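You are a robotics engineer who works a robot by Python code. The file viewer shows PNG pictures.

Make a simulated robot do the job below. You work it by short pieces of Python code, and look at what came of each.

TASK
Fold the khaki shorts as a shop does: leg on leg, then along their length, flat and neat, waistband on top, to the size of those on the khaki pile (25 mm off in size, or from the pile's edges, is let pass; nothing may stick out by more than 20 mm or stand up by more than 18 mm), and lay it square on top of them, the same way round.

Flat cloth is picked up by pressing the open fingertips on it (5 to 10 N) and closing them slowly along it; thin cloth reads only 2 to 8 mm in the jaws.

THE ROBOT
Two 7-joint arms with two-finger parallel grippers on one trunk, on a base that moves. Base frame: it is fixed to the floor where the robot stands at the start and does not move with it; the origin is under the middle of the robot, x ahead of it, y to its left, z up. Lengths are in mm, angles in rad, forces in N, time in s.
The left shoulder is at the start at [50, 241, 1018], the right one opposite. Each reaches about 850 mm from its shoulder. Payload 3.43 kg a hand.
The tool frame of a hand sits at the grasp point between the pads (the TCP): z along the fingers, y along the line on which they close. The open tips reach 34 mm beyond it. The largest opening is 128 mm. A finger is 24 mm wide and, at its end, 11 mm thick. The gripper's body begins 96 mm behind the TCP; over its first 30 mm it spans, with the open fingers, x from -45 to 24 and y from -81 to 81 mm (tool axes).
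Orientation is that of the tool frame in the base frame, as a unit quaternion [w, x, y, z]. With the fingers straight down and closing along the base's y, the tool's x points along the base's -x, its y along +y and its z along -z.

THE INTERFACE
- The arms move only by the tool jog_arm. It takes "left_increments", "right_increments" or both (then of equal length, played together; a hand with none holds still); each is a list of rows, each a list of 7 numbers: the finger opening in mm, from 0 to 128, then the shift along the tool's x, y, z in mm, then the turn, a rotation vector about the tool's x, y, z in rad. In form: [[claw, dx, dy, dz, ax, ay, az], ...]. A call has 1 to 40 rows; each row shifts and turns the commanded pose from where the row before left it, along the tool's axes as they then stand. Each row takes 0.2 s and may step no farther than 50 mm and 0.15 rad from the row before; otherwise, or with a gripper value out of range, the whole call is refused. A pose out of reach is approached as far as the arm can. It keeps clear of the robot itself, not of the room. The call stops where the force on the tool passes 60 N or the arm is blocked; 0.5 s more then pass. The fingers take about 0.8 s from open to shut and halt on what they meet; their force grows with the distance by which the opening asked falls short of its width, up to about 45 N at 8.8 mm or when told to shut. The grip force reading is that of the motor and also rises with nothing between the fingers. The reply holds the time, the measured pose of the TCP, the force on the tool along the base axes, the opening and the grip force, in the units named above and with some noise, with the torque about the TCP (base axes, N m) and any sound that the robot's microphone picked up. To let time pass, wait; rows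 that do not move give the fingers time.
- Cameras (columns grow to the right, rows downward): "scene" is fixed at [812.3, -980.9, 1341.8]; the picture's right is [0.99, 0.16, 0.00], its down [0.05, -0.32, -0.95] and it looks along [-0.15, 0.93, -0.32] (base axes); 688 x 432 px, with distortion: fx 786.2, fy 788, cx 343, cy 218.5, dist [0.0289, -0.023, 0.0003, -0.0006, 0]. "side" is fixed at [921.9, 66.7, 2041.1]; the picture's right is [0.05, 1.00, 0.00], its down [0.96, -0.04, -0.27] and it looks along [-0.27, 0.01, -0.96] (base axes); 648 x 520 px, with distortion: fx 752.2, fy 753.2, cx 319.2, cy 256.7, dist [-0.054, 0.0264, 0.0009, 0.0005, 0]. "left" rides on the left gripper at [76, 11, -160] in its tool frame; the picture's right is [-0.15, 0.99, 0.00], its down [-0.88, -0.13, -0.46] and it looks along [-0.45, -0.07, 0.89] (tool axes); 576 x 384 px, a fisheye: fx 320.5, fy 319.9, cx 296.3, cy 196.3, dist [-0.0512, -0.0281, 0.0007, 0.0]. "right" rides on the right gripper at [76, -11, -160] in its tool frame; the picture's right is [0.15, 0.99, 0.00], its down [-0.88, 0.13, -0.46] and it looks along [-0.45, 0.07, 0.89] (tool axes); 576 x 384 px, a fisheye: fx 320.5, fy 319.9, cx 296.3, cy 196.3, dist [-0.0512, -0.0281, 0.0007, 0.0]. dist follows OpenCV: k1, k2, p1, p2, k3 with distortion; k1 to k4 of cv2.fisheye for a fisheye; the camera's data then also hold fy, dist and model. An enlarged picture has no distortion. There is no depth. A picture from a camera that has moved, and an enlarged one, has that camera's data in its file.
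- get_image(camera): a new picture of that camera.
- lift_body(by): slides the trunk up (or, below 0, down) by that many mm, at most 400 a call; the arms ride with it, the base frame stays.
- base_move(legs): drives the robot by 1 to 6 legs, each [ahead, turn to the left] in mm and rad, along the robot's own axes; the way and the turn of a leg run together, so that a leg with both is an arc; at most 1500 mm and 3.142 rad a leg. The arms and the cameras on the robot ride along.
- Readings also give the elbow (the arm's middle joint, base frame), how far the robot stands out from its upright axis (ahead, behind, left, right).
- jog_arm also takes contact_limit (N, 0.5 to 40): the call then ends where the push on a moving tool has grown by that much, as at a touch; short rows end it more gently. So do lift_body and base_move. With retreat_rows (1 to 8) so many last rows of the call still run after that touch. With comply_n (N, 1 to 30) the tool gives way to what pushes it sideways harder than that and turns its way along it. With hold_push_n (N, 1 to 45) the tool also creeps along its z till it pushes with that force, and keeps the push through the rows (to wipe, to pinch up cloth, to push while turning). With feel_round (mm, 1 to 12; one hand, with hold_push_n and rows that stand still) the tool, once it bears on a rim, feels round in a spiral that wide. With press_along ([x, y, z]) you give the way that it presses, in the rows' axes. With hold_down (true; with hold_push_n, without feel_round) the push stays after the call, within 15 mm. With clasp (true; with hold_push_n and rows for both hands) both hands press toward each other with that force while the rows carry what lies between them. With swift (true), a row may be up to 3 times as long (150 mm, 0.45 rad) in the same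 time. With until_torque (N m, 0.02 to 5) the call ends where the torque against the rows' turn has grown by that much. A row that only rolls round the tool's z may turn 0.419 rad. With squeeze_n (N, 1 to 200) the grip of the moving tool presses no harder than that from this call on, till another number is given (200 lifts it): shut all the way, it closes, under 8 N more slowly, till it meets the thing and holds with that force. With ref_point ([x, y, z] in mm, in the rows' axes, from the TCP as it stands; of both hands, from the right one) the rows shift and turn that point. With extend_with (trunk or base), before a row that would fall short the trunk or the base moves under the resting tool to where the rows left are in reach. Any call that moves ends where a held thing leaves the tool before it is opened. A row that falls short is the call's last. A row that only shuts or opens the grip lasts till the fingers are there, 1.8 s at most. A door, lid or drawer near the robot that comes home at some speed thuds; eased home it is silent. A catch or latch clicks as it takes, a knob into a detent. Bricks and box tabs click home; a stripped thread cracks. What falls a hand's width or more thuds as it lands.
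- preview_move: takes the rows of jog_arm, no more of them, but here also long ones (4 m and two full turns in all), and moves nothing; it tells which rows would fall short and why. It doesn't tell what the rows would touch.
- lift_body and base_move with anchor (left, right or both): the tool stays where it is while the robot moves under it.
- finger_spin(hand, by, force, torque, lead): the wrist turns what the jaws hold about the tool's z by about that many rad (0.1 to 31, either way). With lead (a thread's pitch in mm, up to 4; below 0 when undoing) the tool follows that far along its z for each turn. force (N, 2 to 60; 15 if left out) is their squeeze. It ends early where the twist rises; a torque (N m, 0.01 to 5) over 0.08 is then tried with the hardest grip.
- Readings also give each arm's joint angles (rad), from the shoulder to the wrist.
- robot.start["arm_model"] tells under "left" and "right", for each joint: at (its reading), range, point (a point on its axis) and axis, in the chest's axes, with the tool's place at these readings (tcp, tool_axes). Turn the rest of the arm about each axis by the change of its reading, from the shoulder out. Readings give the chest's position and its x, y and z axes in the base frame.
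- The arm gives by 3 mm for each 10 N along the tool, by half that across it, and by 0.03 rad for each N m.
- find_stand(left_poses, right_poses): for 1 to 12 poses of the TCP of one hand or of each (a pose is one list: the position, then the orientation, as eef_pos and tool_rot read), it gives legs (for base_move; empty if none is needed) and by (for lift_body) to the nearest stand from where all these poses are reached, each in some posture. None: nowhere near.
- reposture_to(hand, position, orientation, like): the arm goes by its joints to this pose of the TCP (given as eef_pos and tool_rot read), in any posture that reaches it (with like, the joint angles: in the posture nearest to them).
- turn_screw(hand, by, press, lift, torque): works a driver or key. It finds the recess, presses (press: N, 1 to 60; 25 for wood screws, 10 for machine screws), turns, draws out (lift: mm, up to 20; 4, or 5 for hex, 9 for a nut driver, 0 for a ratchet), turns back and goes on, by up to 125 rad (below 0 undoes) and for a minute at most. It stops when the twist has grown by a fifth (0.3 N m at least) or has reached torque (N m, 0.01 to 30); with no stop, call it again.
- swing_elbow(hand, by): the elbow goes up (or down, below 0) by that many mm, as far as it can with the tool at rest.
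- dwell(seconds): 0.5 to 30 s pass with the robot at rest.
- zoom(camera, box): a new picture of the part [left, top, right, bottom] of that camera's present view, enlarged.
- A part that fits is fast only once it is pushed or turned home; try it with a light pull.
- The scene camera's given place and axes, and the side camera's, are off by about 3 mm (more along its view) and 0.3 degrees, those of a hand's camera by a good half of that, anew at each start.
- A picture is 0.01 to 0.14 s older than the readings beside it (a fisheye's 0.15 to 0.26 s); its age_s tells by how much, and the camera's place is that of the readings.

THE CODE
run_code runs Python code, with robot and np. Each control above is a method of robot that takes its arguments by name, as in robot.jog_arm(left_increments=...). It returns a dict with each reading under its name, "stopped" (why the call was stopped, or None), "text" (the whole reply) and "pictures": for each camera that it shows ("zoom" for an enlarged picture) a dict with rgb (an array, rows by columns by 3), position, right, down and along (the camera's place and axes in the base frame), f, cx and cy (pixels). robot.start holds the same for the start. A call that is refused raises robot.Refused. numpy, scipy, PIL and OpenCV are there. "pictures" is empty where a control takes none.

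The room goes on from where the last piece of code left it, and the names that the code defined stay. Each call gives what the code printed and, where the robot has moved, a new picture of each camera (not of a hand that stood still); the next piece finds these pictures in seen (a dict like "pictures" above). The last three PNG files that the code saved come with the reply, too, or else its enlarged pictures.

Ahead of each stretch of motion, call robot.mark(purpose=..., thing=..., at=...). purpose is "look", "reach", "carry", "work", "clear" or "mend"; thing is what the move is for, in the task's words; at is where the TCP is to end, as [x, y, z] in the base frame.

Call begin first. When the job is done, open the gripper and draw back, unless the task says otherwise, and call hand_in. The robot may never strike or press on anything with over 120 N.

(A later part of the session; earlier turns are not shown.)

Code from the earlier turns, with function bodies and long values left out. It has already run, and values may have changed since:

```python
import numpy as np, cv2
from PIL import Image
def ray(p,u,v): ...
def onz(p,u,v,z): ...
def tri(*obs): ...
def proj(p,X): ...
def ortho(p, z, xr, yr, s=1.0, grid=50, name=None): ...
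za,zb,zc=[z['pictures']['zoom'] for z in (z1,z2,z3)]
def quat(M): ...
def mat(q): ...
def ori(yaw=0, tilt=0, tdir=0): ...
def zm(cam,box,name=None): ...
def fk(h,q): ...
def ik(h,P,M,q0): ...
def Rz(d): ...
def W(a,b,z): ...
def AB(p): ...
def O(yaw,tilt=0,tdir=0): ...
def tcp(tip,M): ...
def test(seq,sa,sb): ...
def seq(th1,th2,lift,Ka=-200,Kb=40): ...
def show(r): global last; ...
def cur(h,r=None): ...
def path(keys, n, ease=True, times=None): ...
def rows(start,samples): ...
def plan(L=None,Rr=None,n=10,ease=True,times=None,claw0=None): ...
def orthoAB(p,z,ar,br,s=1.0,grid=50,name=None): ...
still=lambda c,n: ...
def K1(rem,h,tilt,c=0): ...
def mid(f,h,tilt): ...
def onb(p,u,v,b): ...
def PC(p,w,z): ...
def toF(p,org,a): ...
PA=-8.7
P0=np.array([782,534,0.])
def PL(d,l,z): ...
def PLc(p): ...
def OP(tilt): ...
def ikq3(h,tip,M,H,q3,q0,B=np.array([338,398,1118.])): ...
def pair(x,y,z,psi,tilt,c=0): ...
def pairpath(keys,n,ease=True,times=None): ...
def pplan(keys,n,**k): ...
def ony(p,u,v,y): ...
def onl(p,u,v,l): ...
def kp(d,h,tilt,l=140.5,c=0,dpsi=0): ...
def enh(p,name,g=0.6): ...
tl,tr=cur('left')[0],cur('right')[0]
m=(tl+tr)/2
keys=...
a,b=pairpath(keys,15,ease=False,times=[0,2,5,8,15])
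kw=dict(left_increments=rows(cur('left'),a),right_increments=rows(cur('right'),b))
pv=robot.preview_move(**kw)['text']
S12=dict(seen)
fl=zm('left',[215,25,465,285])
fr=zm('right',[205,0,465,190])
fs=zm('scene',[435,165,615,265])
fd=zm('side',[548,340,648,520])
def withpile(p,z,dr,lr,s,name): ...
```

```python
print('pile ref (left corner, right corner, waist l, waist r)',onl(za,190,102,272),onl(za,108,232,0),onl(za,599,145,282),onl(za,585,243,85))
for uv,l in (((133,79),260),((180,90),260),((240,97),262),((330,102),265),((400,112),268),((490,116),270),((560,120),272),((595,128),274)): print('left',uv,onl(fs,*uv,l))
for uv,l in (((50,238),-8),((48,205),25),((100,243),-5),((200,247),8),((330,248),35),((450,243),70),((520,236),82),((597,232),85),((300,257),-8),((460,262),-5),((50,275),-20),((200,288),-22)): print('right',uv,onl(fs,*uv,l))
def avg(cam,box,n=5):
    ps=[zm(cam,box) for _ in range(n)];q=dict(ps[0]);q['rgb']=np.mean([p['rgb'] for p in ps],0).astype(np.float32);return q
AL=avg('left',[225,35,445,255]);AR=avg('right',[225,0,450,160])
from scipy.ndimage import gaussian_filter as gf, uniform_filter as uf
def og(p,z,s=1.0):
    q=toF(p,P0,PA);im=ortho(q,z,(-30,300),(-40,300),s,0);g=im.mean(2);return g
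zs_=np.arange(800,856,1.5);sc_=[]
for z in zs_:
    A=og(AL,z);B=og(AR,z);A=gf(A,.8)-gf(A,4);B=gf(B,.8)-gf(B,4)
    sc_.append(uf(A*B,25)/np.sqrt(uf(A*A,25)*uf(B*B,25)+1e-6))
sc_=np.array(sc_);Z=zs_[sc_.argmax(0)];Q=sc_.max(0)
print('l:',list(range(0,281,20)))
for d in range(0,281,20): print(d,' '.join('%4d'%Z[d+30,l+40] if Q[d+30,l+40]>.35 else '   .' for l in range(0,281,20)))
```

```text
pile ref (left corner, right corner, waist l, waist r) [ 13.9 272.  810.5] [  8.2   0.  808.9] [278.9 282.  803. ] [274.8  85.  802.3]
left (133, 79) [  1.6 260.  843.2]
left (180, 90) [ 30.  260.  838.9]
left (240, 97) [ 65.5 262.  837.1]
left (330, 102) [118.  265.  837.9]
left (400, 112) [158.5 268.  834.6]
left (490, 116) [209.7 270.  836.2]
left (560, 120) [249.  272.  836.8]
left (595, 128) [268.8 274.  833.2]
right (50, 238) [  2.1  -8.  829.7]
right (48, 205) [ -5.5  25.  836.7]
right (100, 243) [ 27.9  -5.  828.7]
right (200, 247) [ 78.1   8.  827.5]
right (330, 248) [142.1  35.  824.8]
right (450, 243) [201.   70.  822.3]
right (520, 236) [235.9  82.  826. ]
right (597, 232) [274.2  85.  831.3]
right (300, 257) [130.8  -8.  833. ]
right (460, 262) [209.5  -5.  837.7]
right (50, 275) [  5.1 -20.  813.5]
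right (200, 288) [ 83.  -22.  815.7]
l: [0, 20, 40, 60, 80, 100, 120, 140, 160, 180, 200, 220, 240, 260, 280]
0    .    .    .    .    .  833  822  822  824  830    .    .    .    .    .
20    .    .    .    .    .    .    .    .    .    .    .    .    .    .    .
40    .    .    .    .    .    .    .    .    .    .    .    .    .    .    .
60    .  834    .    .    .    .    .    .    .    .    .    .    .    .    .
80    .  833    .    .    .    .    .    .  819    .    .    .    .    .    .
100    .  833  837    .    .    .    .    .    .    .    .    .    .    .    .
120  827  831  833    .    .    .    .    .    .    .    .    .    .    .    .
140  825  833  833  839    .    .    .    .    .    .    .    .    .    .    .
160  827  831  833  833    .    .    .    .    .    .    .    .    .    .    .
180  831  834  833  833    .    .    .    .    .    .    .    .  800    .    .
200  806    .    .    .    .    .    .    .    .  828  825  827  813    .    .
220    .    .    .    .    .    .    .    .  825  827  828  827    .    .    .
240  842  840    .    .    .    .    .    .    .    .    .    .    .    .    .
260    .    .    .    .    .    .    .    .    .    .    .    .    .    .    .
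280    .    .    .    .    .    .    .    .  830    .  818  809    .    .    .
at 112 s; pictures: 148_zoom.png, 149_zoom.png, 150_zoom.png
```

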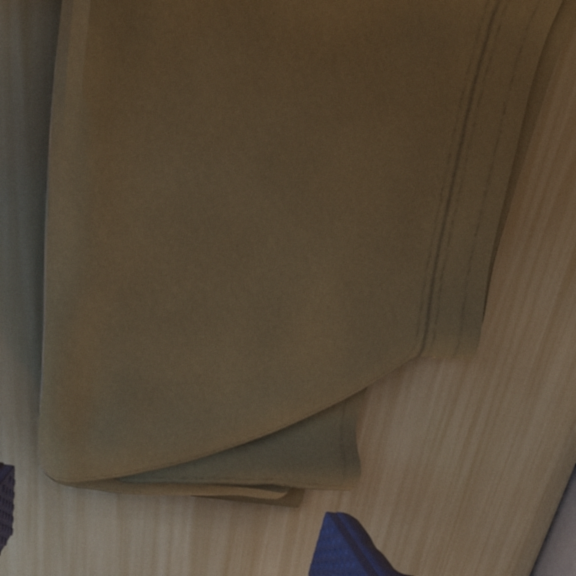

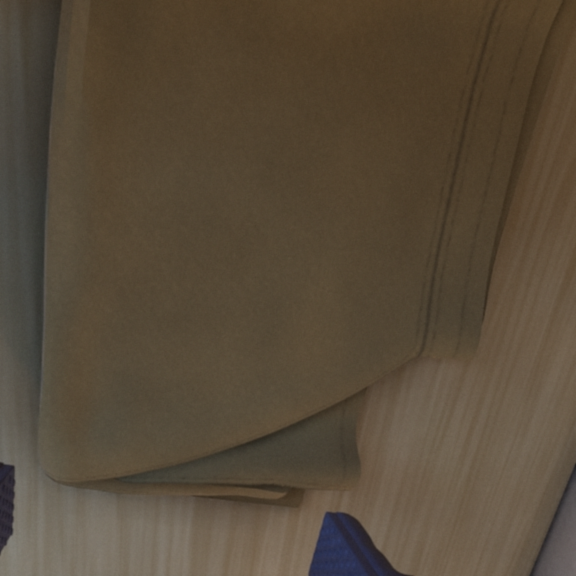

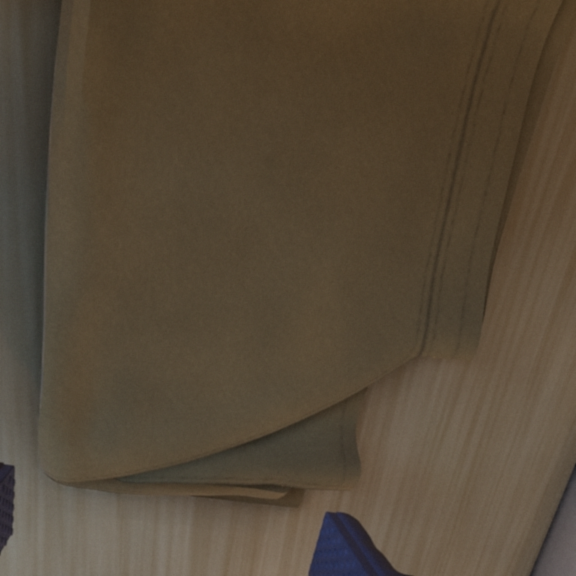

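```python
def mosaic(cam,z,dr,lr,s,tile=70,n=3):
    base=S12[cam];out=np.zeros((int((dr[1]-dr[0])*s),int((lr[1]-lr[0])*s)),np.float32);wt=np.zeros_like(out)
    cor=proj(base,[PL(d,l,z) for d in np.linspace(*dr,6) for l in np.linspace(*lr,6)])
    x0,y0=np.clip(cor.min(0),0,None).astype(int);x1,y1=np.minimum(cor.max(0),[576,290]).astype(int)
    tiles=[]
    for x in range(x0,x1,tile):
        for y in range(y0,y1,tile):
            bx=[max(x-10,0),max(y-10,0),min(x+tile+10,576),min(y+tile+10,384)]
            tiles.append(avg(cam,bx,n))
    return tiles
TL=mosaic('left',824,(-60,330),(60,330),2);TR=mosaic('right',824,(-60,330),(0,260),2)
def comp(tiles,z,dr,lr,s):
    acc=0;w=0
    for t in tiles:
        q=toF(t,P0,PA);im=ortho(q,z,dr,lr,s,0).mean(2)
        m=dict(q);h=np.minimum(np.minimum(np.arange(576),575-np.arange(576))[None],np.minimum(np.arange(576),575-np.arange(576))[:,None]).astype(np.float32)
        m['rgb']=np.clip(h-6,0,40);ww=np.clip(ortho(m,z,dr,lr,s,0),0,None)
        acc=acc+im*ww;w=w+ww
    return (acc/np.maximum(w,1e-3)).astype(np.float32)
dr,lr,s=(-80,360),(-40,320),2
A=comp(TL,824,dr,lr,s);B=comp(TR,824,dr,lr,s)
hp=lambda X:gf(X,1.0)-gf(X,6)
Ah,Bh=hp(A),hp(B)
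Image.fromarray(np.clip(np.hstack([Ah,Bh])*60+128,0,255).astype(np.uint8)).save('a.png')
def match(d,l,hw=36,Ah=Ah,Bh=Bh):
    r,c=int((d-dr[0])*s),int((l-lr[0])*s)
    t=Ah[r-hw:r+hw,c-hw:c+hw];I=Bh[r-hw-24:r+hw+24,c-hw-30:c+hw+30]
    if I.shape!=(2*hw+48,2*hw+60):return None
    m=cv2.matchTemplate(I,t,cv2.TM_CCOEFF_NORMED);i=np.unravel_index(m.argmax(),m.shape)
    return (i[0]-24)/s,(i[1]-30)/s,round(float(m.max()),2)
print(len(TL),len(TR))
for d in (15,45,75,105,135,165,200,235): print(d,[match(d,l) for l in (30,70,110,150,190,225)])
```

```text
16 12
15 [(np.float64(-5.5), np.float64(3.5), 0.67), (np.float64(-5.0), np.float64(4.0), 0.62), (np.float64(-5.0), np.float64(4.5), 0.81), (np.float64(-3.0), np.float64(-7.5), 0.32), (np.float64(6.0), np.float64(-5.0), 0.1), (np.float64(-12.0), np.float64(-15.0), 0.0)]
45 [(np.float64(-5.5), np.float64(3.0), 0.76), (np.float64(-5.5), np.float64(3.0), 0.62), (np.float64(-5.0), np.float64(3.0), 0.89), (np.float64(5.0), np.float64(-7.0), 0.21), (np.float64(9.0), np.float64(0.0), 0.11), (np.float64(-12.0), np.float64(-10.0), 0.0)]
75 [(np.float64(-5.5), np.float64(3.0), 0.62), (np.float64(-5.5), np.float64(2.5), 0.54), (np.float64(-5.5), np.float64(2.5), 0.88), (np.float64(-6.0), np.float64(-6.5), 0.19), (np.float64(-4.0), np.float64(2.0), 0.16), (np.float64(9.5), np.float64(-14.5), 0.08)]
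105 [(np.float64(-5.5), np.float64(2.0), 0.82), (np.float64(-5.5), np.float64(2.5), 0.58), (np.float64(-5.5), np.float64(2.5), 0.89), (np.float64(-5.0), np.float64(2.5), 0.83), (np.float64(-5.0), np.float64(1.5), 0.14), (np.float64(12.0), np.float64(4.5), 0.1)]
135 [(np.float64(-6.0), np.float64(1.5), 0.89), (np.float64(-5.5), np.float64(2.5), 0.79), (np.float64(-5.5), np.float64(2.5), 0.9), (np.float64(-5.5), np.float64(2.5), 0.84), (np.float64(8.5), np.float64(-6.0), 0.14), (np.float64(-10.5), np.float64(14.0), 0.18)]
165 [(np.float64(-6.0), np.float64(1.0), 0.81), (np.float64(-5.5), np.float64(2.0), 0.11), (np.float64(-12.0), np.float64(-15.0), 0.2), (np.float64(10.5), np.float64(10.5), 0.15), (np.float64(-5.5), np.float64(2.0), 0.19), (np.float64(-11.5), np.float64(5.0), 0.19)]
200 [(np.float64(-7.0), np.float64(2.0), 0.45), (np.float64(11.5), np.float64(1.5), 0.13), (np.float64(8.0), np.float64(-10.5), 0.22), (np.float64(-1.5), np.float64(9.5), 0.19), (np.float64(-6.0), np.float64(-0.5), 0.96), (np.float64(-5.5), np.float64(-6.0), 0.89)]
235 [(np.float64(9.0), np.float64(4.5), 0.22), (np.float64(7.5), np.float64(-13.5), 0.11), (np.float64(-6.0), np.float64(-0.5), 0.2), (np.float64(-6.0), np.float64(-1.0), 0.97), (np.float64(-6.0), np.float64(-1.0), 0.99), (np.float64(-6.0), np.float64(-0.5), 0.94)]
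at 112 s; pictures: a.png
```

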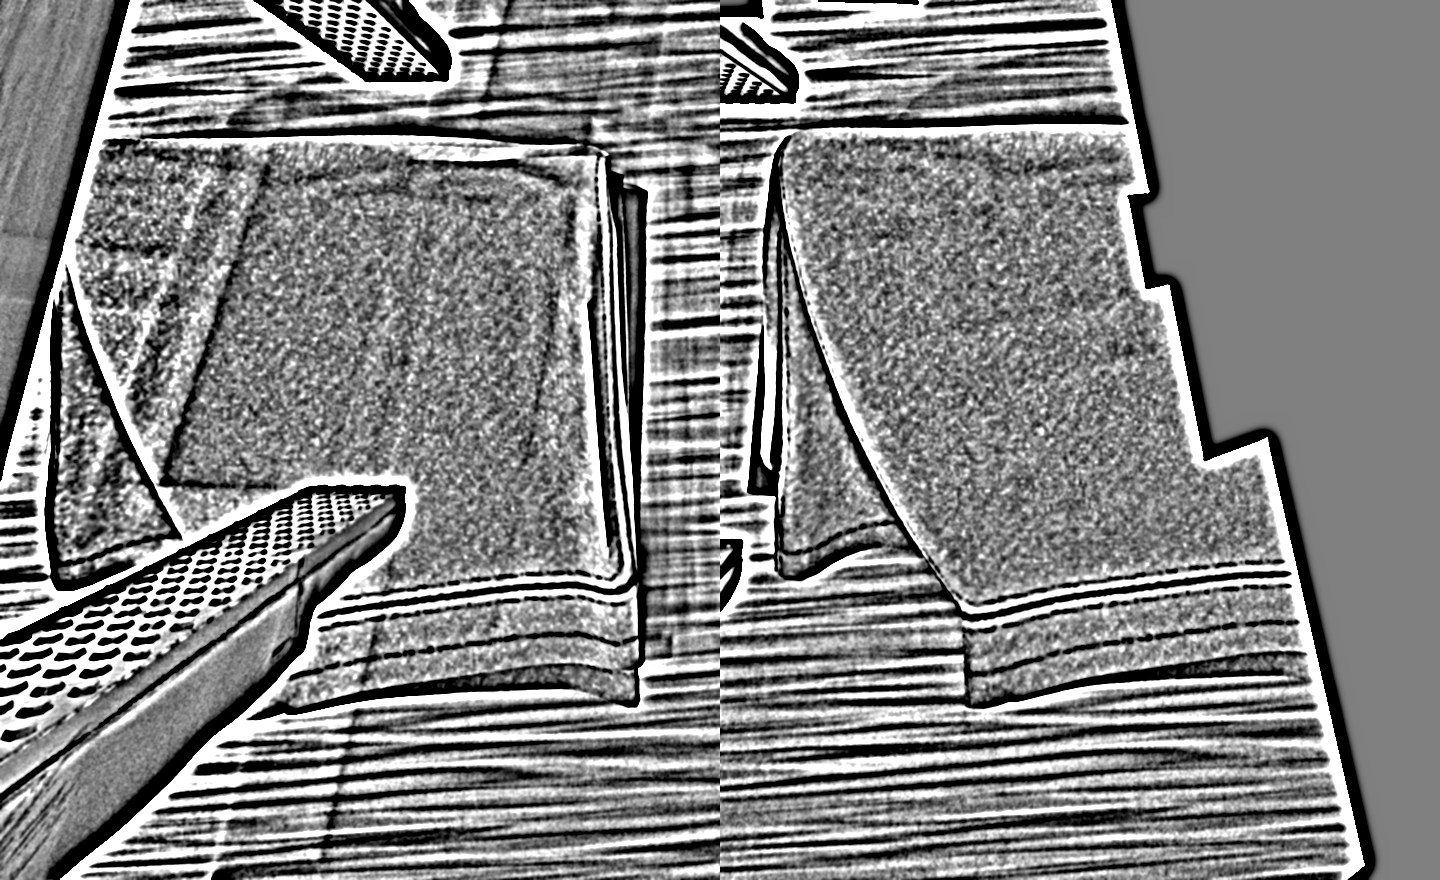

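```python
A0=hp(comp(TL,780,dr,lr,s));B0_=hp(comp(TR,780,dr,lr,s))
print('table',[(d,l,tuple(float(x) for x in match(d,l,30,A0,B0_))) for d,l in ((-45,120),(-45,160),(330,150),(330,200),(330,250))])
def m2(d,l,hw=16):
    r,c=int((d-dr[0])*s),int((l-lr[0])*s)
    t=np.clip(Ah[r-hw:r+hw,c-hw:c+hw],-3,3);I=np.clip(Bh[r-hw-15:r+hw-7,c-hw-20:c+hw+30],-3,3)
    m=cv2.matchTemplate(I,t,cv2.TM_CCOEFF_NORMED);i=np.unravel_index(m.argmax(),m.shape);j=i[1]
    if 0<j<m.shape[1]-1:
        a,b,c_=m[i[0],j-1:j+2];j=j+(a-c_)/(2*(a-2*b+c_))
    return 824+(j-20)/s*1.96,m.max()
print('    ',' '.join('%4d'%l for l in range(0,281,20)))
for d in (0,15,30,50,75,100,125,150,175,200,225,245):
    print('%4d'%d,' '.join(('%4d'%z if q>.5 else '   .') for z,q in (m2(d,l) for l in range(0,281,20))))
zz=zm('scene',[445,170,515,215]);enh(zz,'a.png',.9)
z2=zm('left',[225,55,305,135]);enh(z2,'b.png',.8)
```

```text
table [(-45, 120, (-4.5, -7.5, 0.16)), (-45, 160, (10.5, -11.0, 0.41)), (330, 150, (-6.5, -1.0, 0.8)), (330, 200, (-6.5, -2.0, 0.98)), (330, 250, (-6.5, -2.0, 0.97))]
        0   20   40   60   80  100  120  140  160  180  200  220  240  260  280
   0    .  835  835  834  833  832  833  834  810    .    .    .    .    .    .
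  15  809  831  831  831  832  833  833  833    .    .    .    .    .    .    .
  30  816  831  829  829  830  830  830  830    .    .    .    .    .    .    .
  50  830  830  829  829  829  829  829  829    .    .    .    .    .    .    .
  75  829  830  828  828  829  829  829  829  828    .    .    .    .    .    .
 100  829  830  828    .  828  828  828  828  828    .    .    .    .    .    .
 125  831  827  829  828  828  828  828  828  828  827    .    .    .    .    .
 150  833  825  827  828  828  828  828  828  828  828    .    .    .    .    .
 175  834  824  826  827    .    .    .    .    .  827  827  827    .    .    .
 200  832  829    .    .    .    .    .    .    .  823  823  824  804    .    .
 225    .    .    .    .    .    .    .  821  821  822  822  822  822    .    .
 245    .    .    .    .    .    .    .  822  822  822  822  822  823    .    .
at 112 s; pictures: a.png, b.png
```

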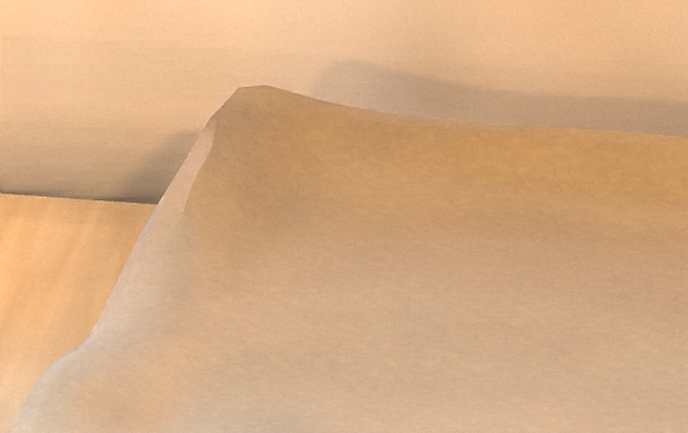

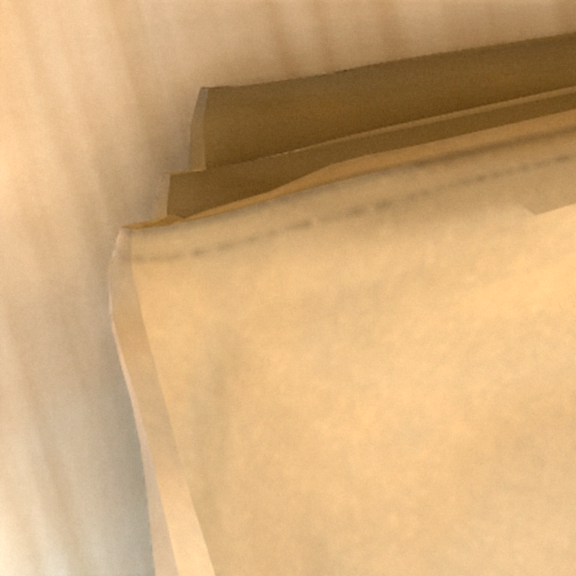

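```python
for a_,b_ in (((128,229),(240,88)),((132,260),(240,88)),((160,225),(268,86))):
    x,e=tri((z2,*a_),(zz,*b_));print('corner',PLc(x),e)
# same camera pair on flat features: seam end and waist corner
fs2=zm('scene',[555,175,615,235]);enh(fs2,'a.png',.9)
fl2=zm('left',[370,30,450,110]);enh(fl2,'b.png',.8)
fr2=zm('right',[360,50,450,160]);enh(fr2,'c.png',.8)
```

```text
corner [ -2.3 265.5 841. ] [1.7, 1.7]
corner [ -2.2 261.  842.2] [2.3, 2.3]
corner [  3.7 265.4 842. ] [2.5, 2.5]
at 112 s; pictures: a.png, b.png, c.png
```

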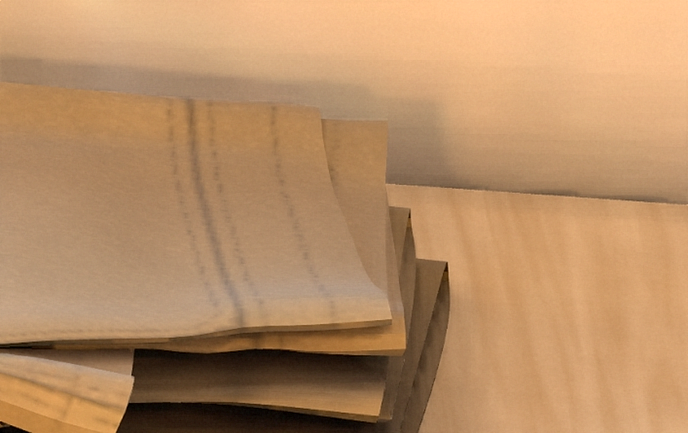

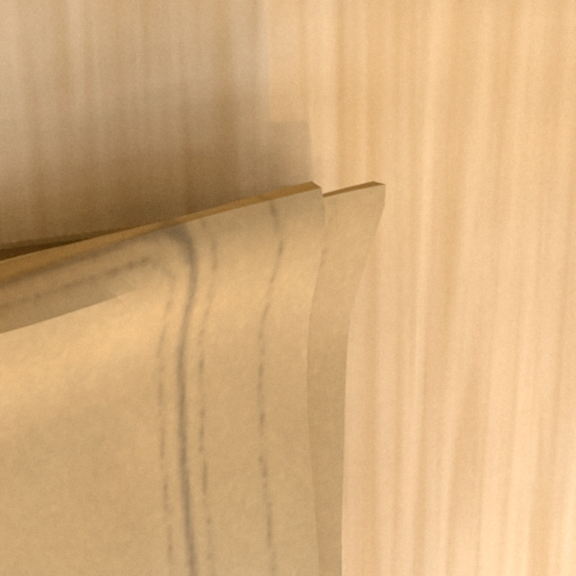

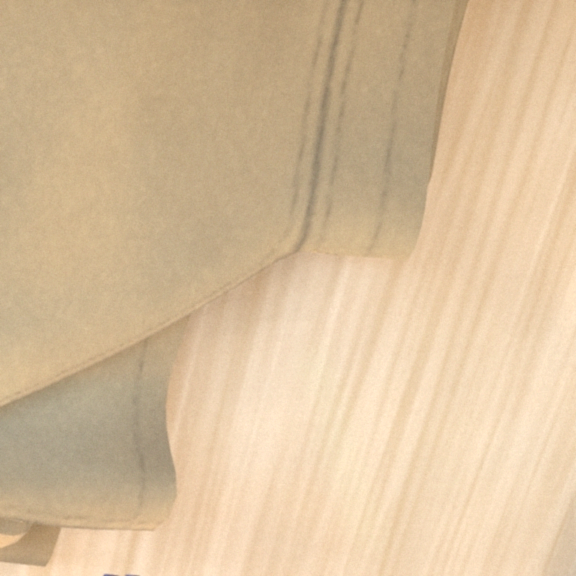

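Request:
hand_in()

```text
Handed in.
```

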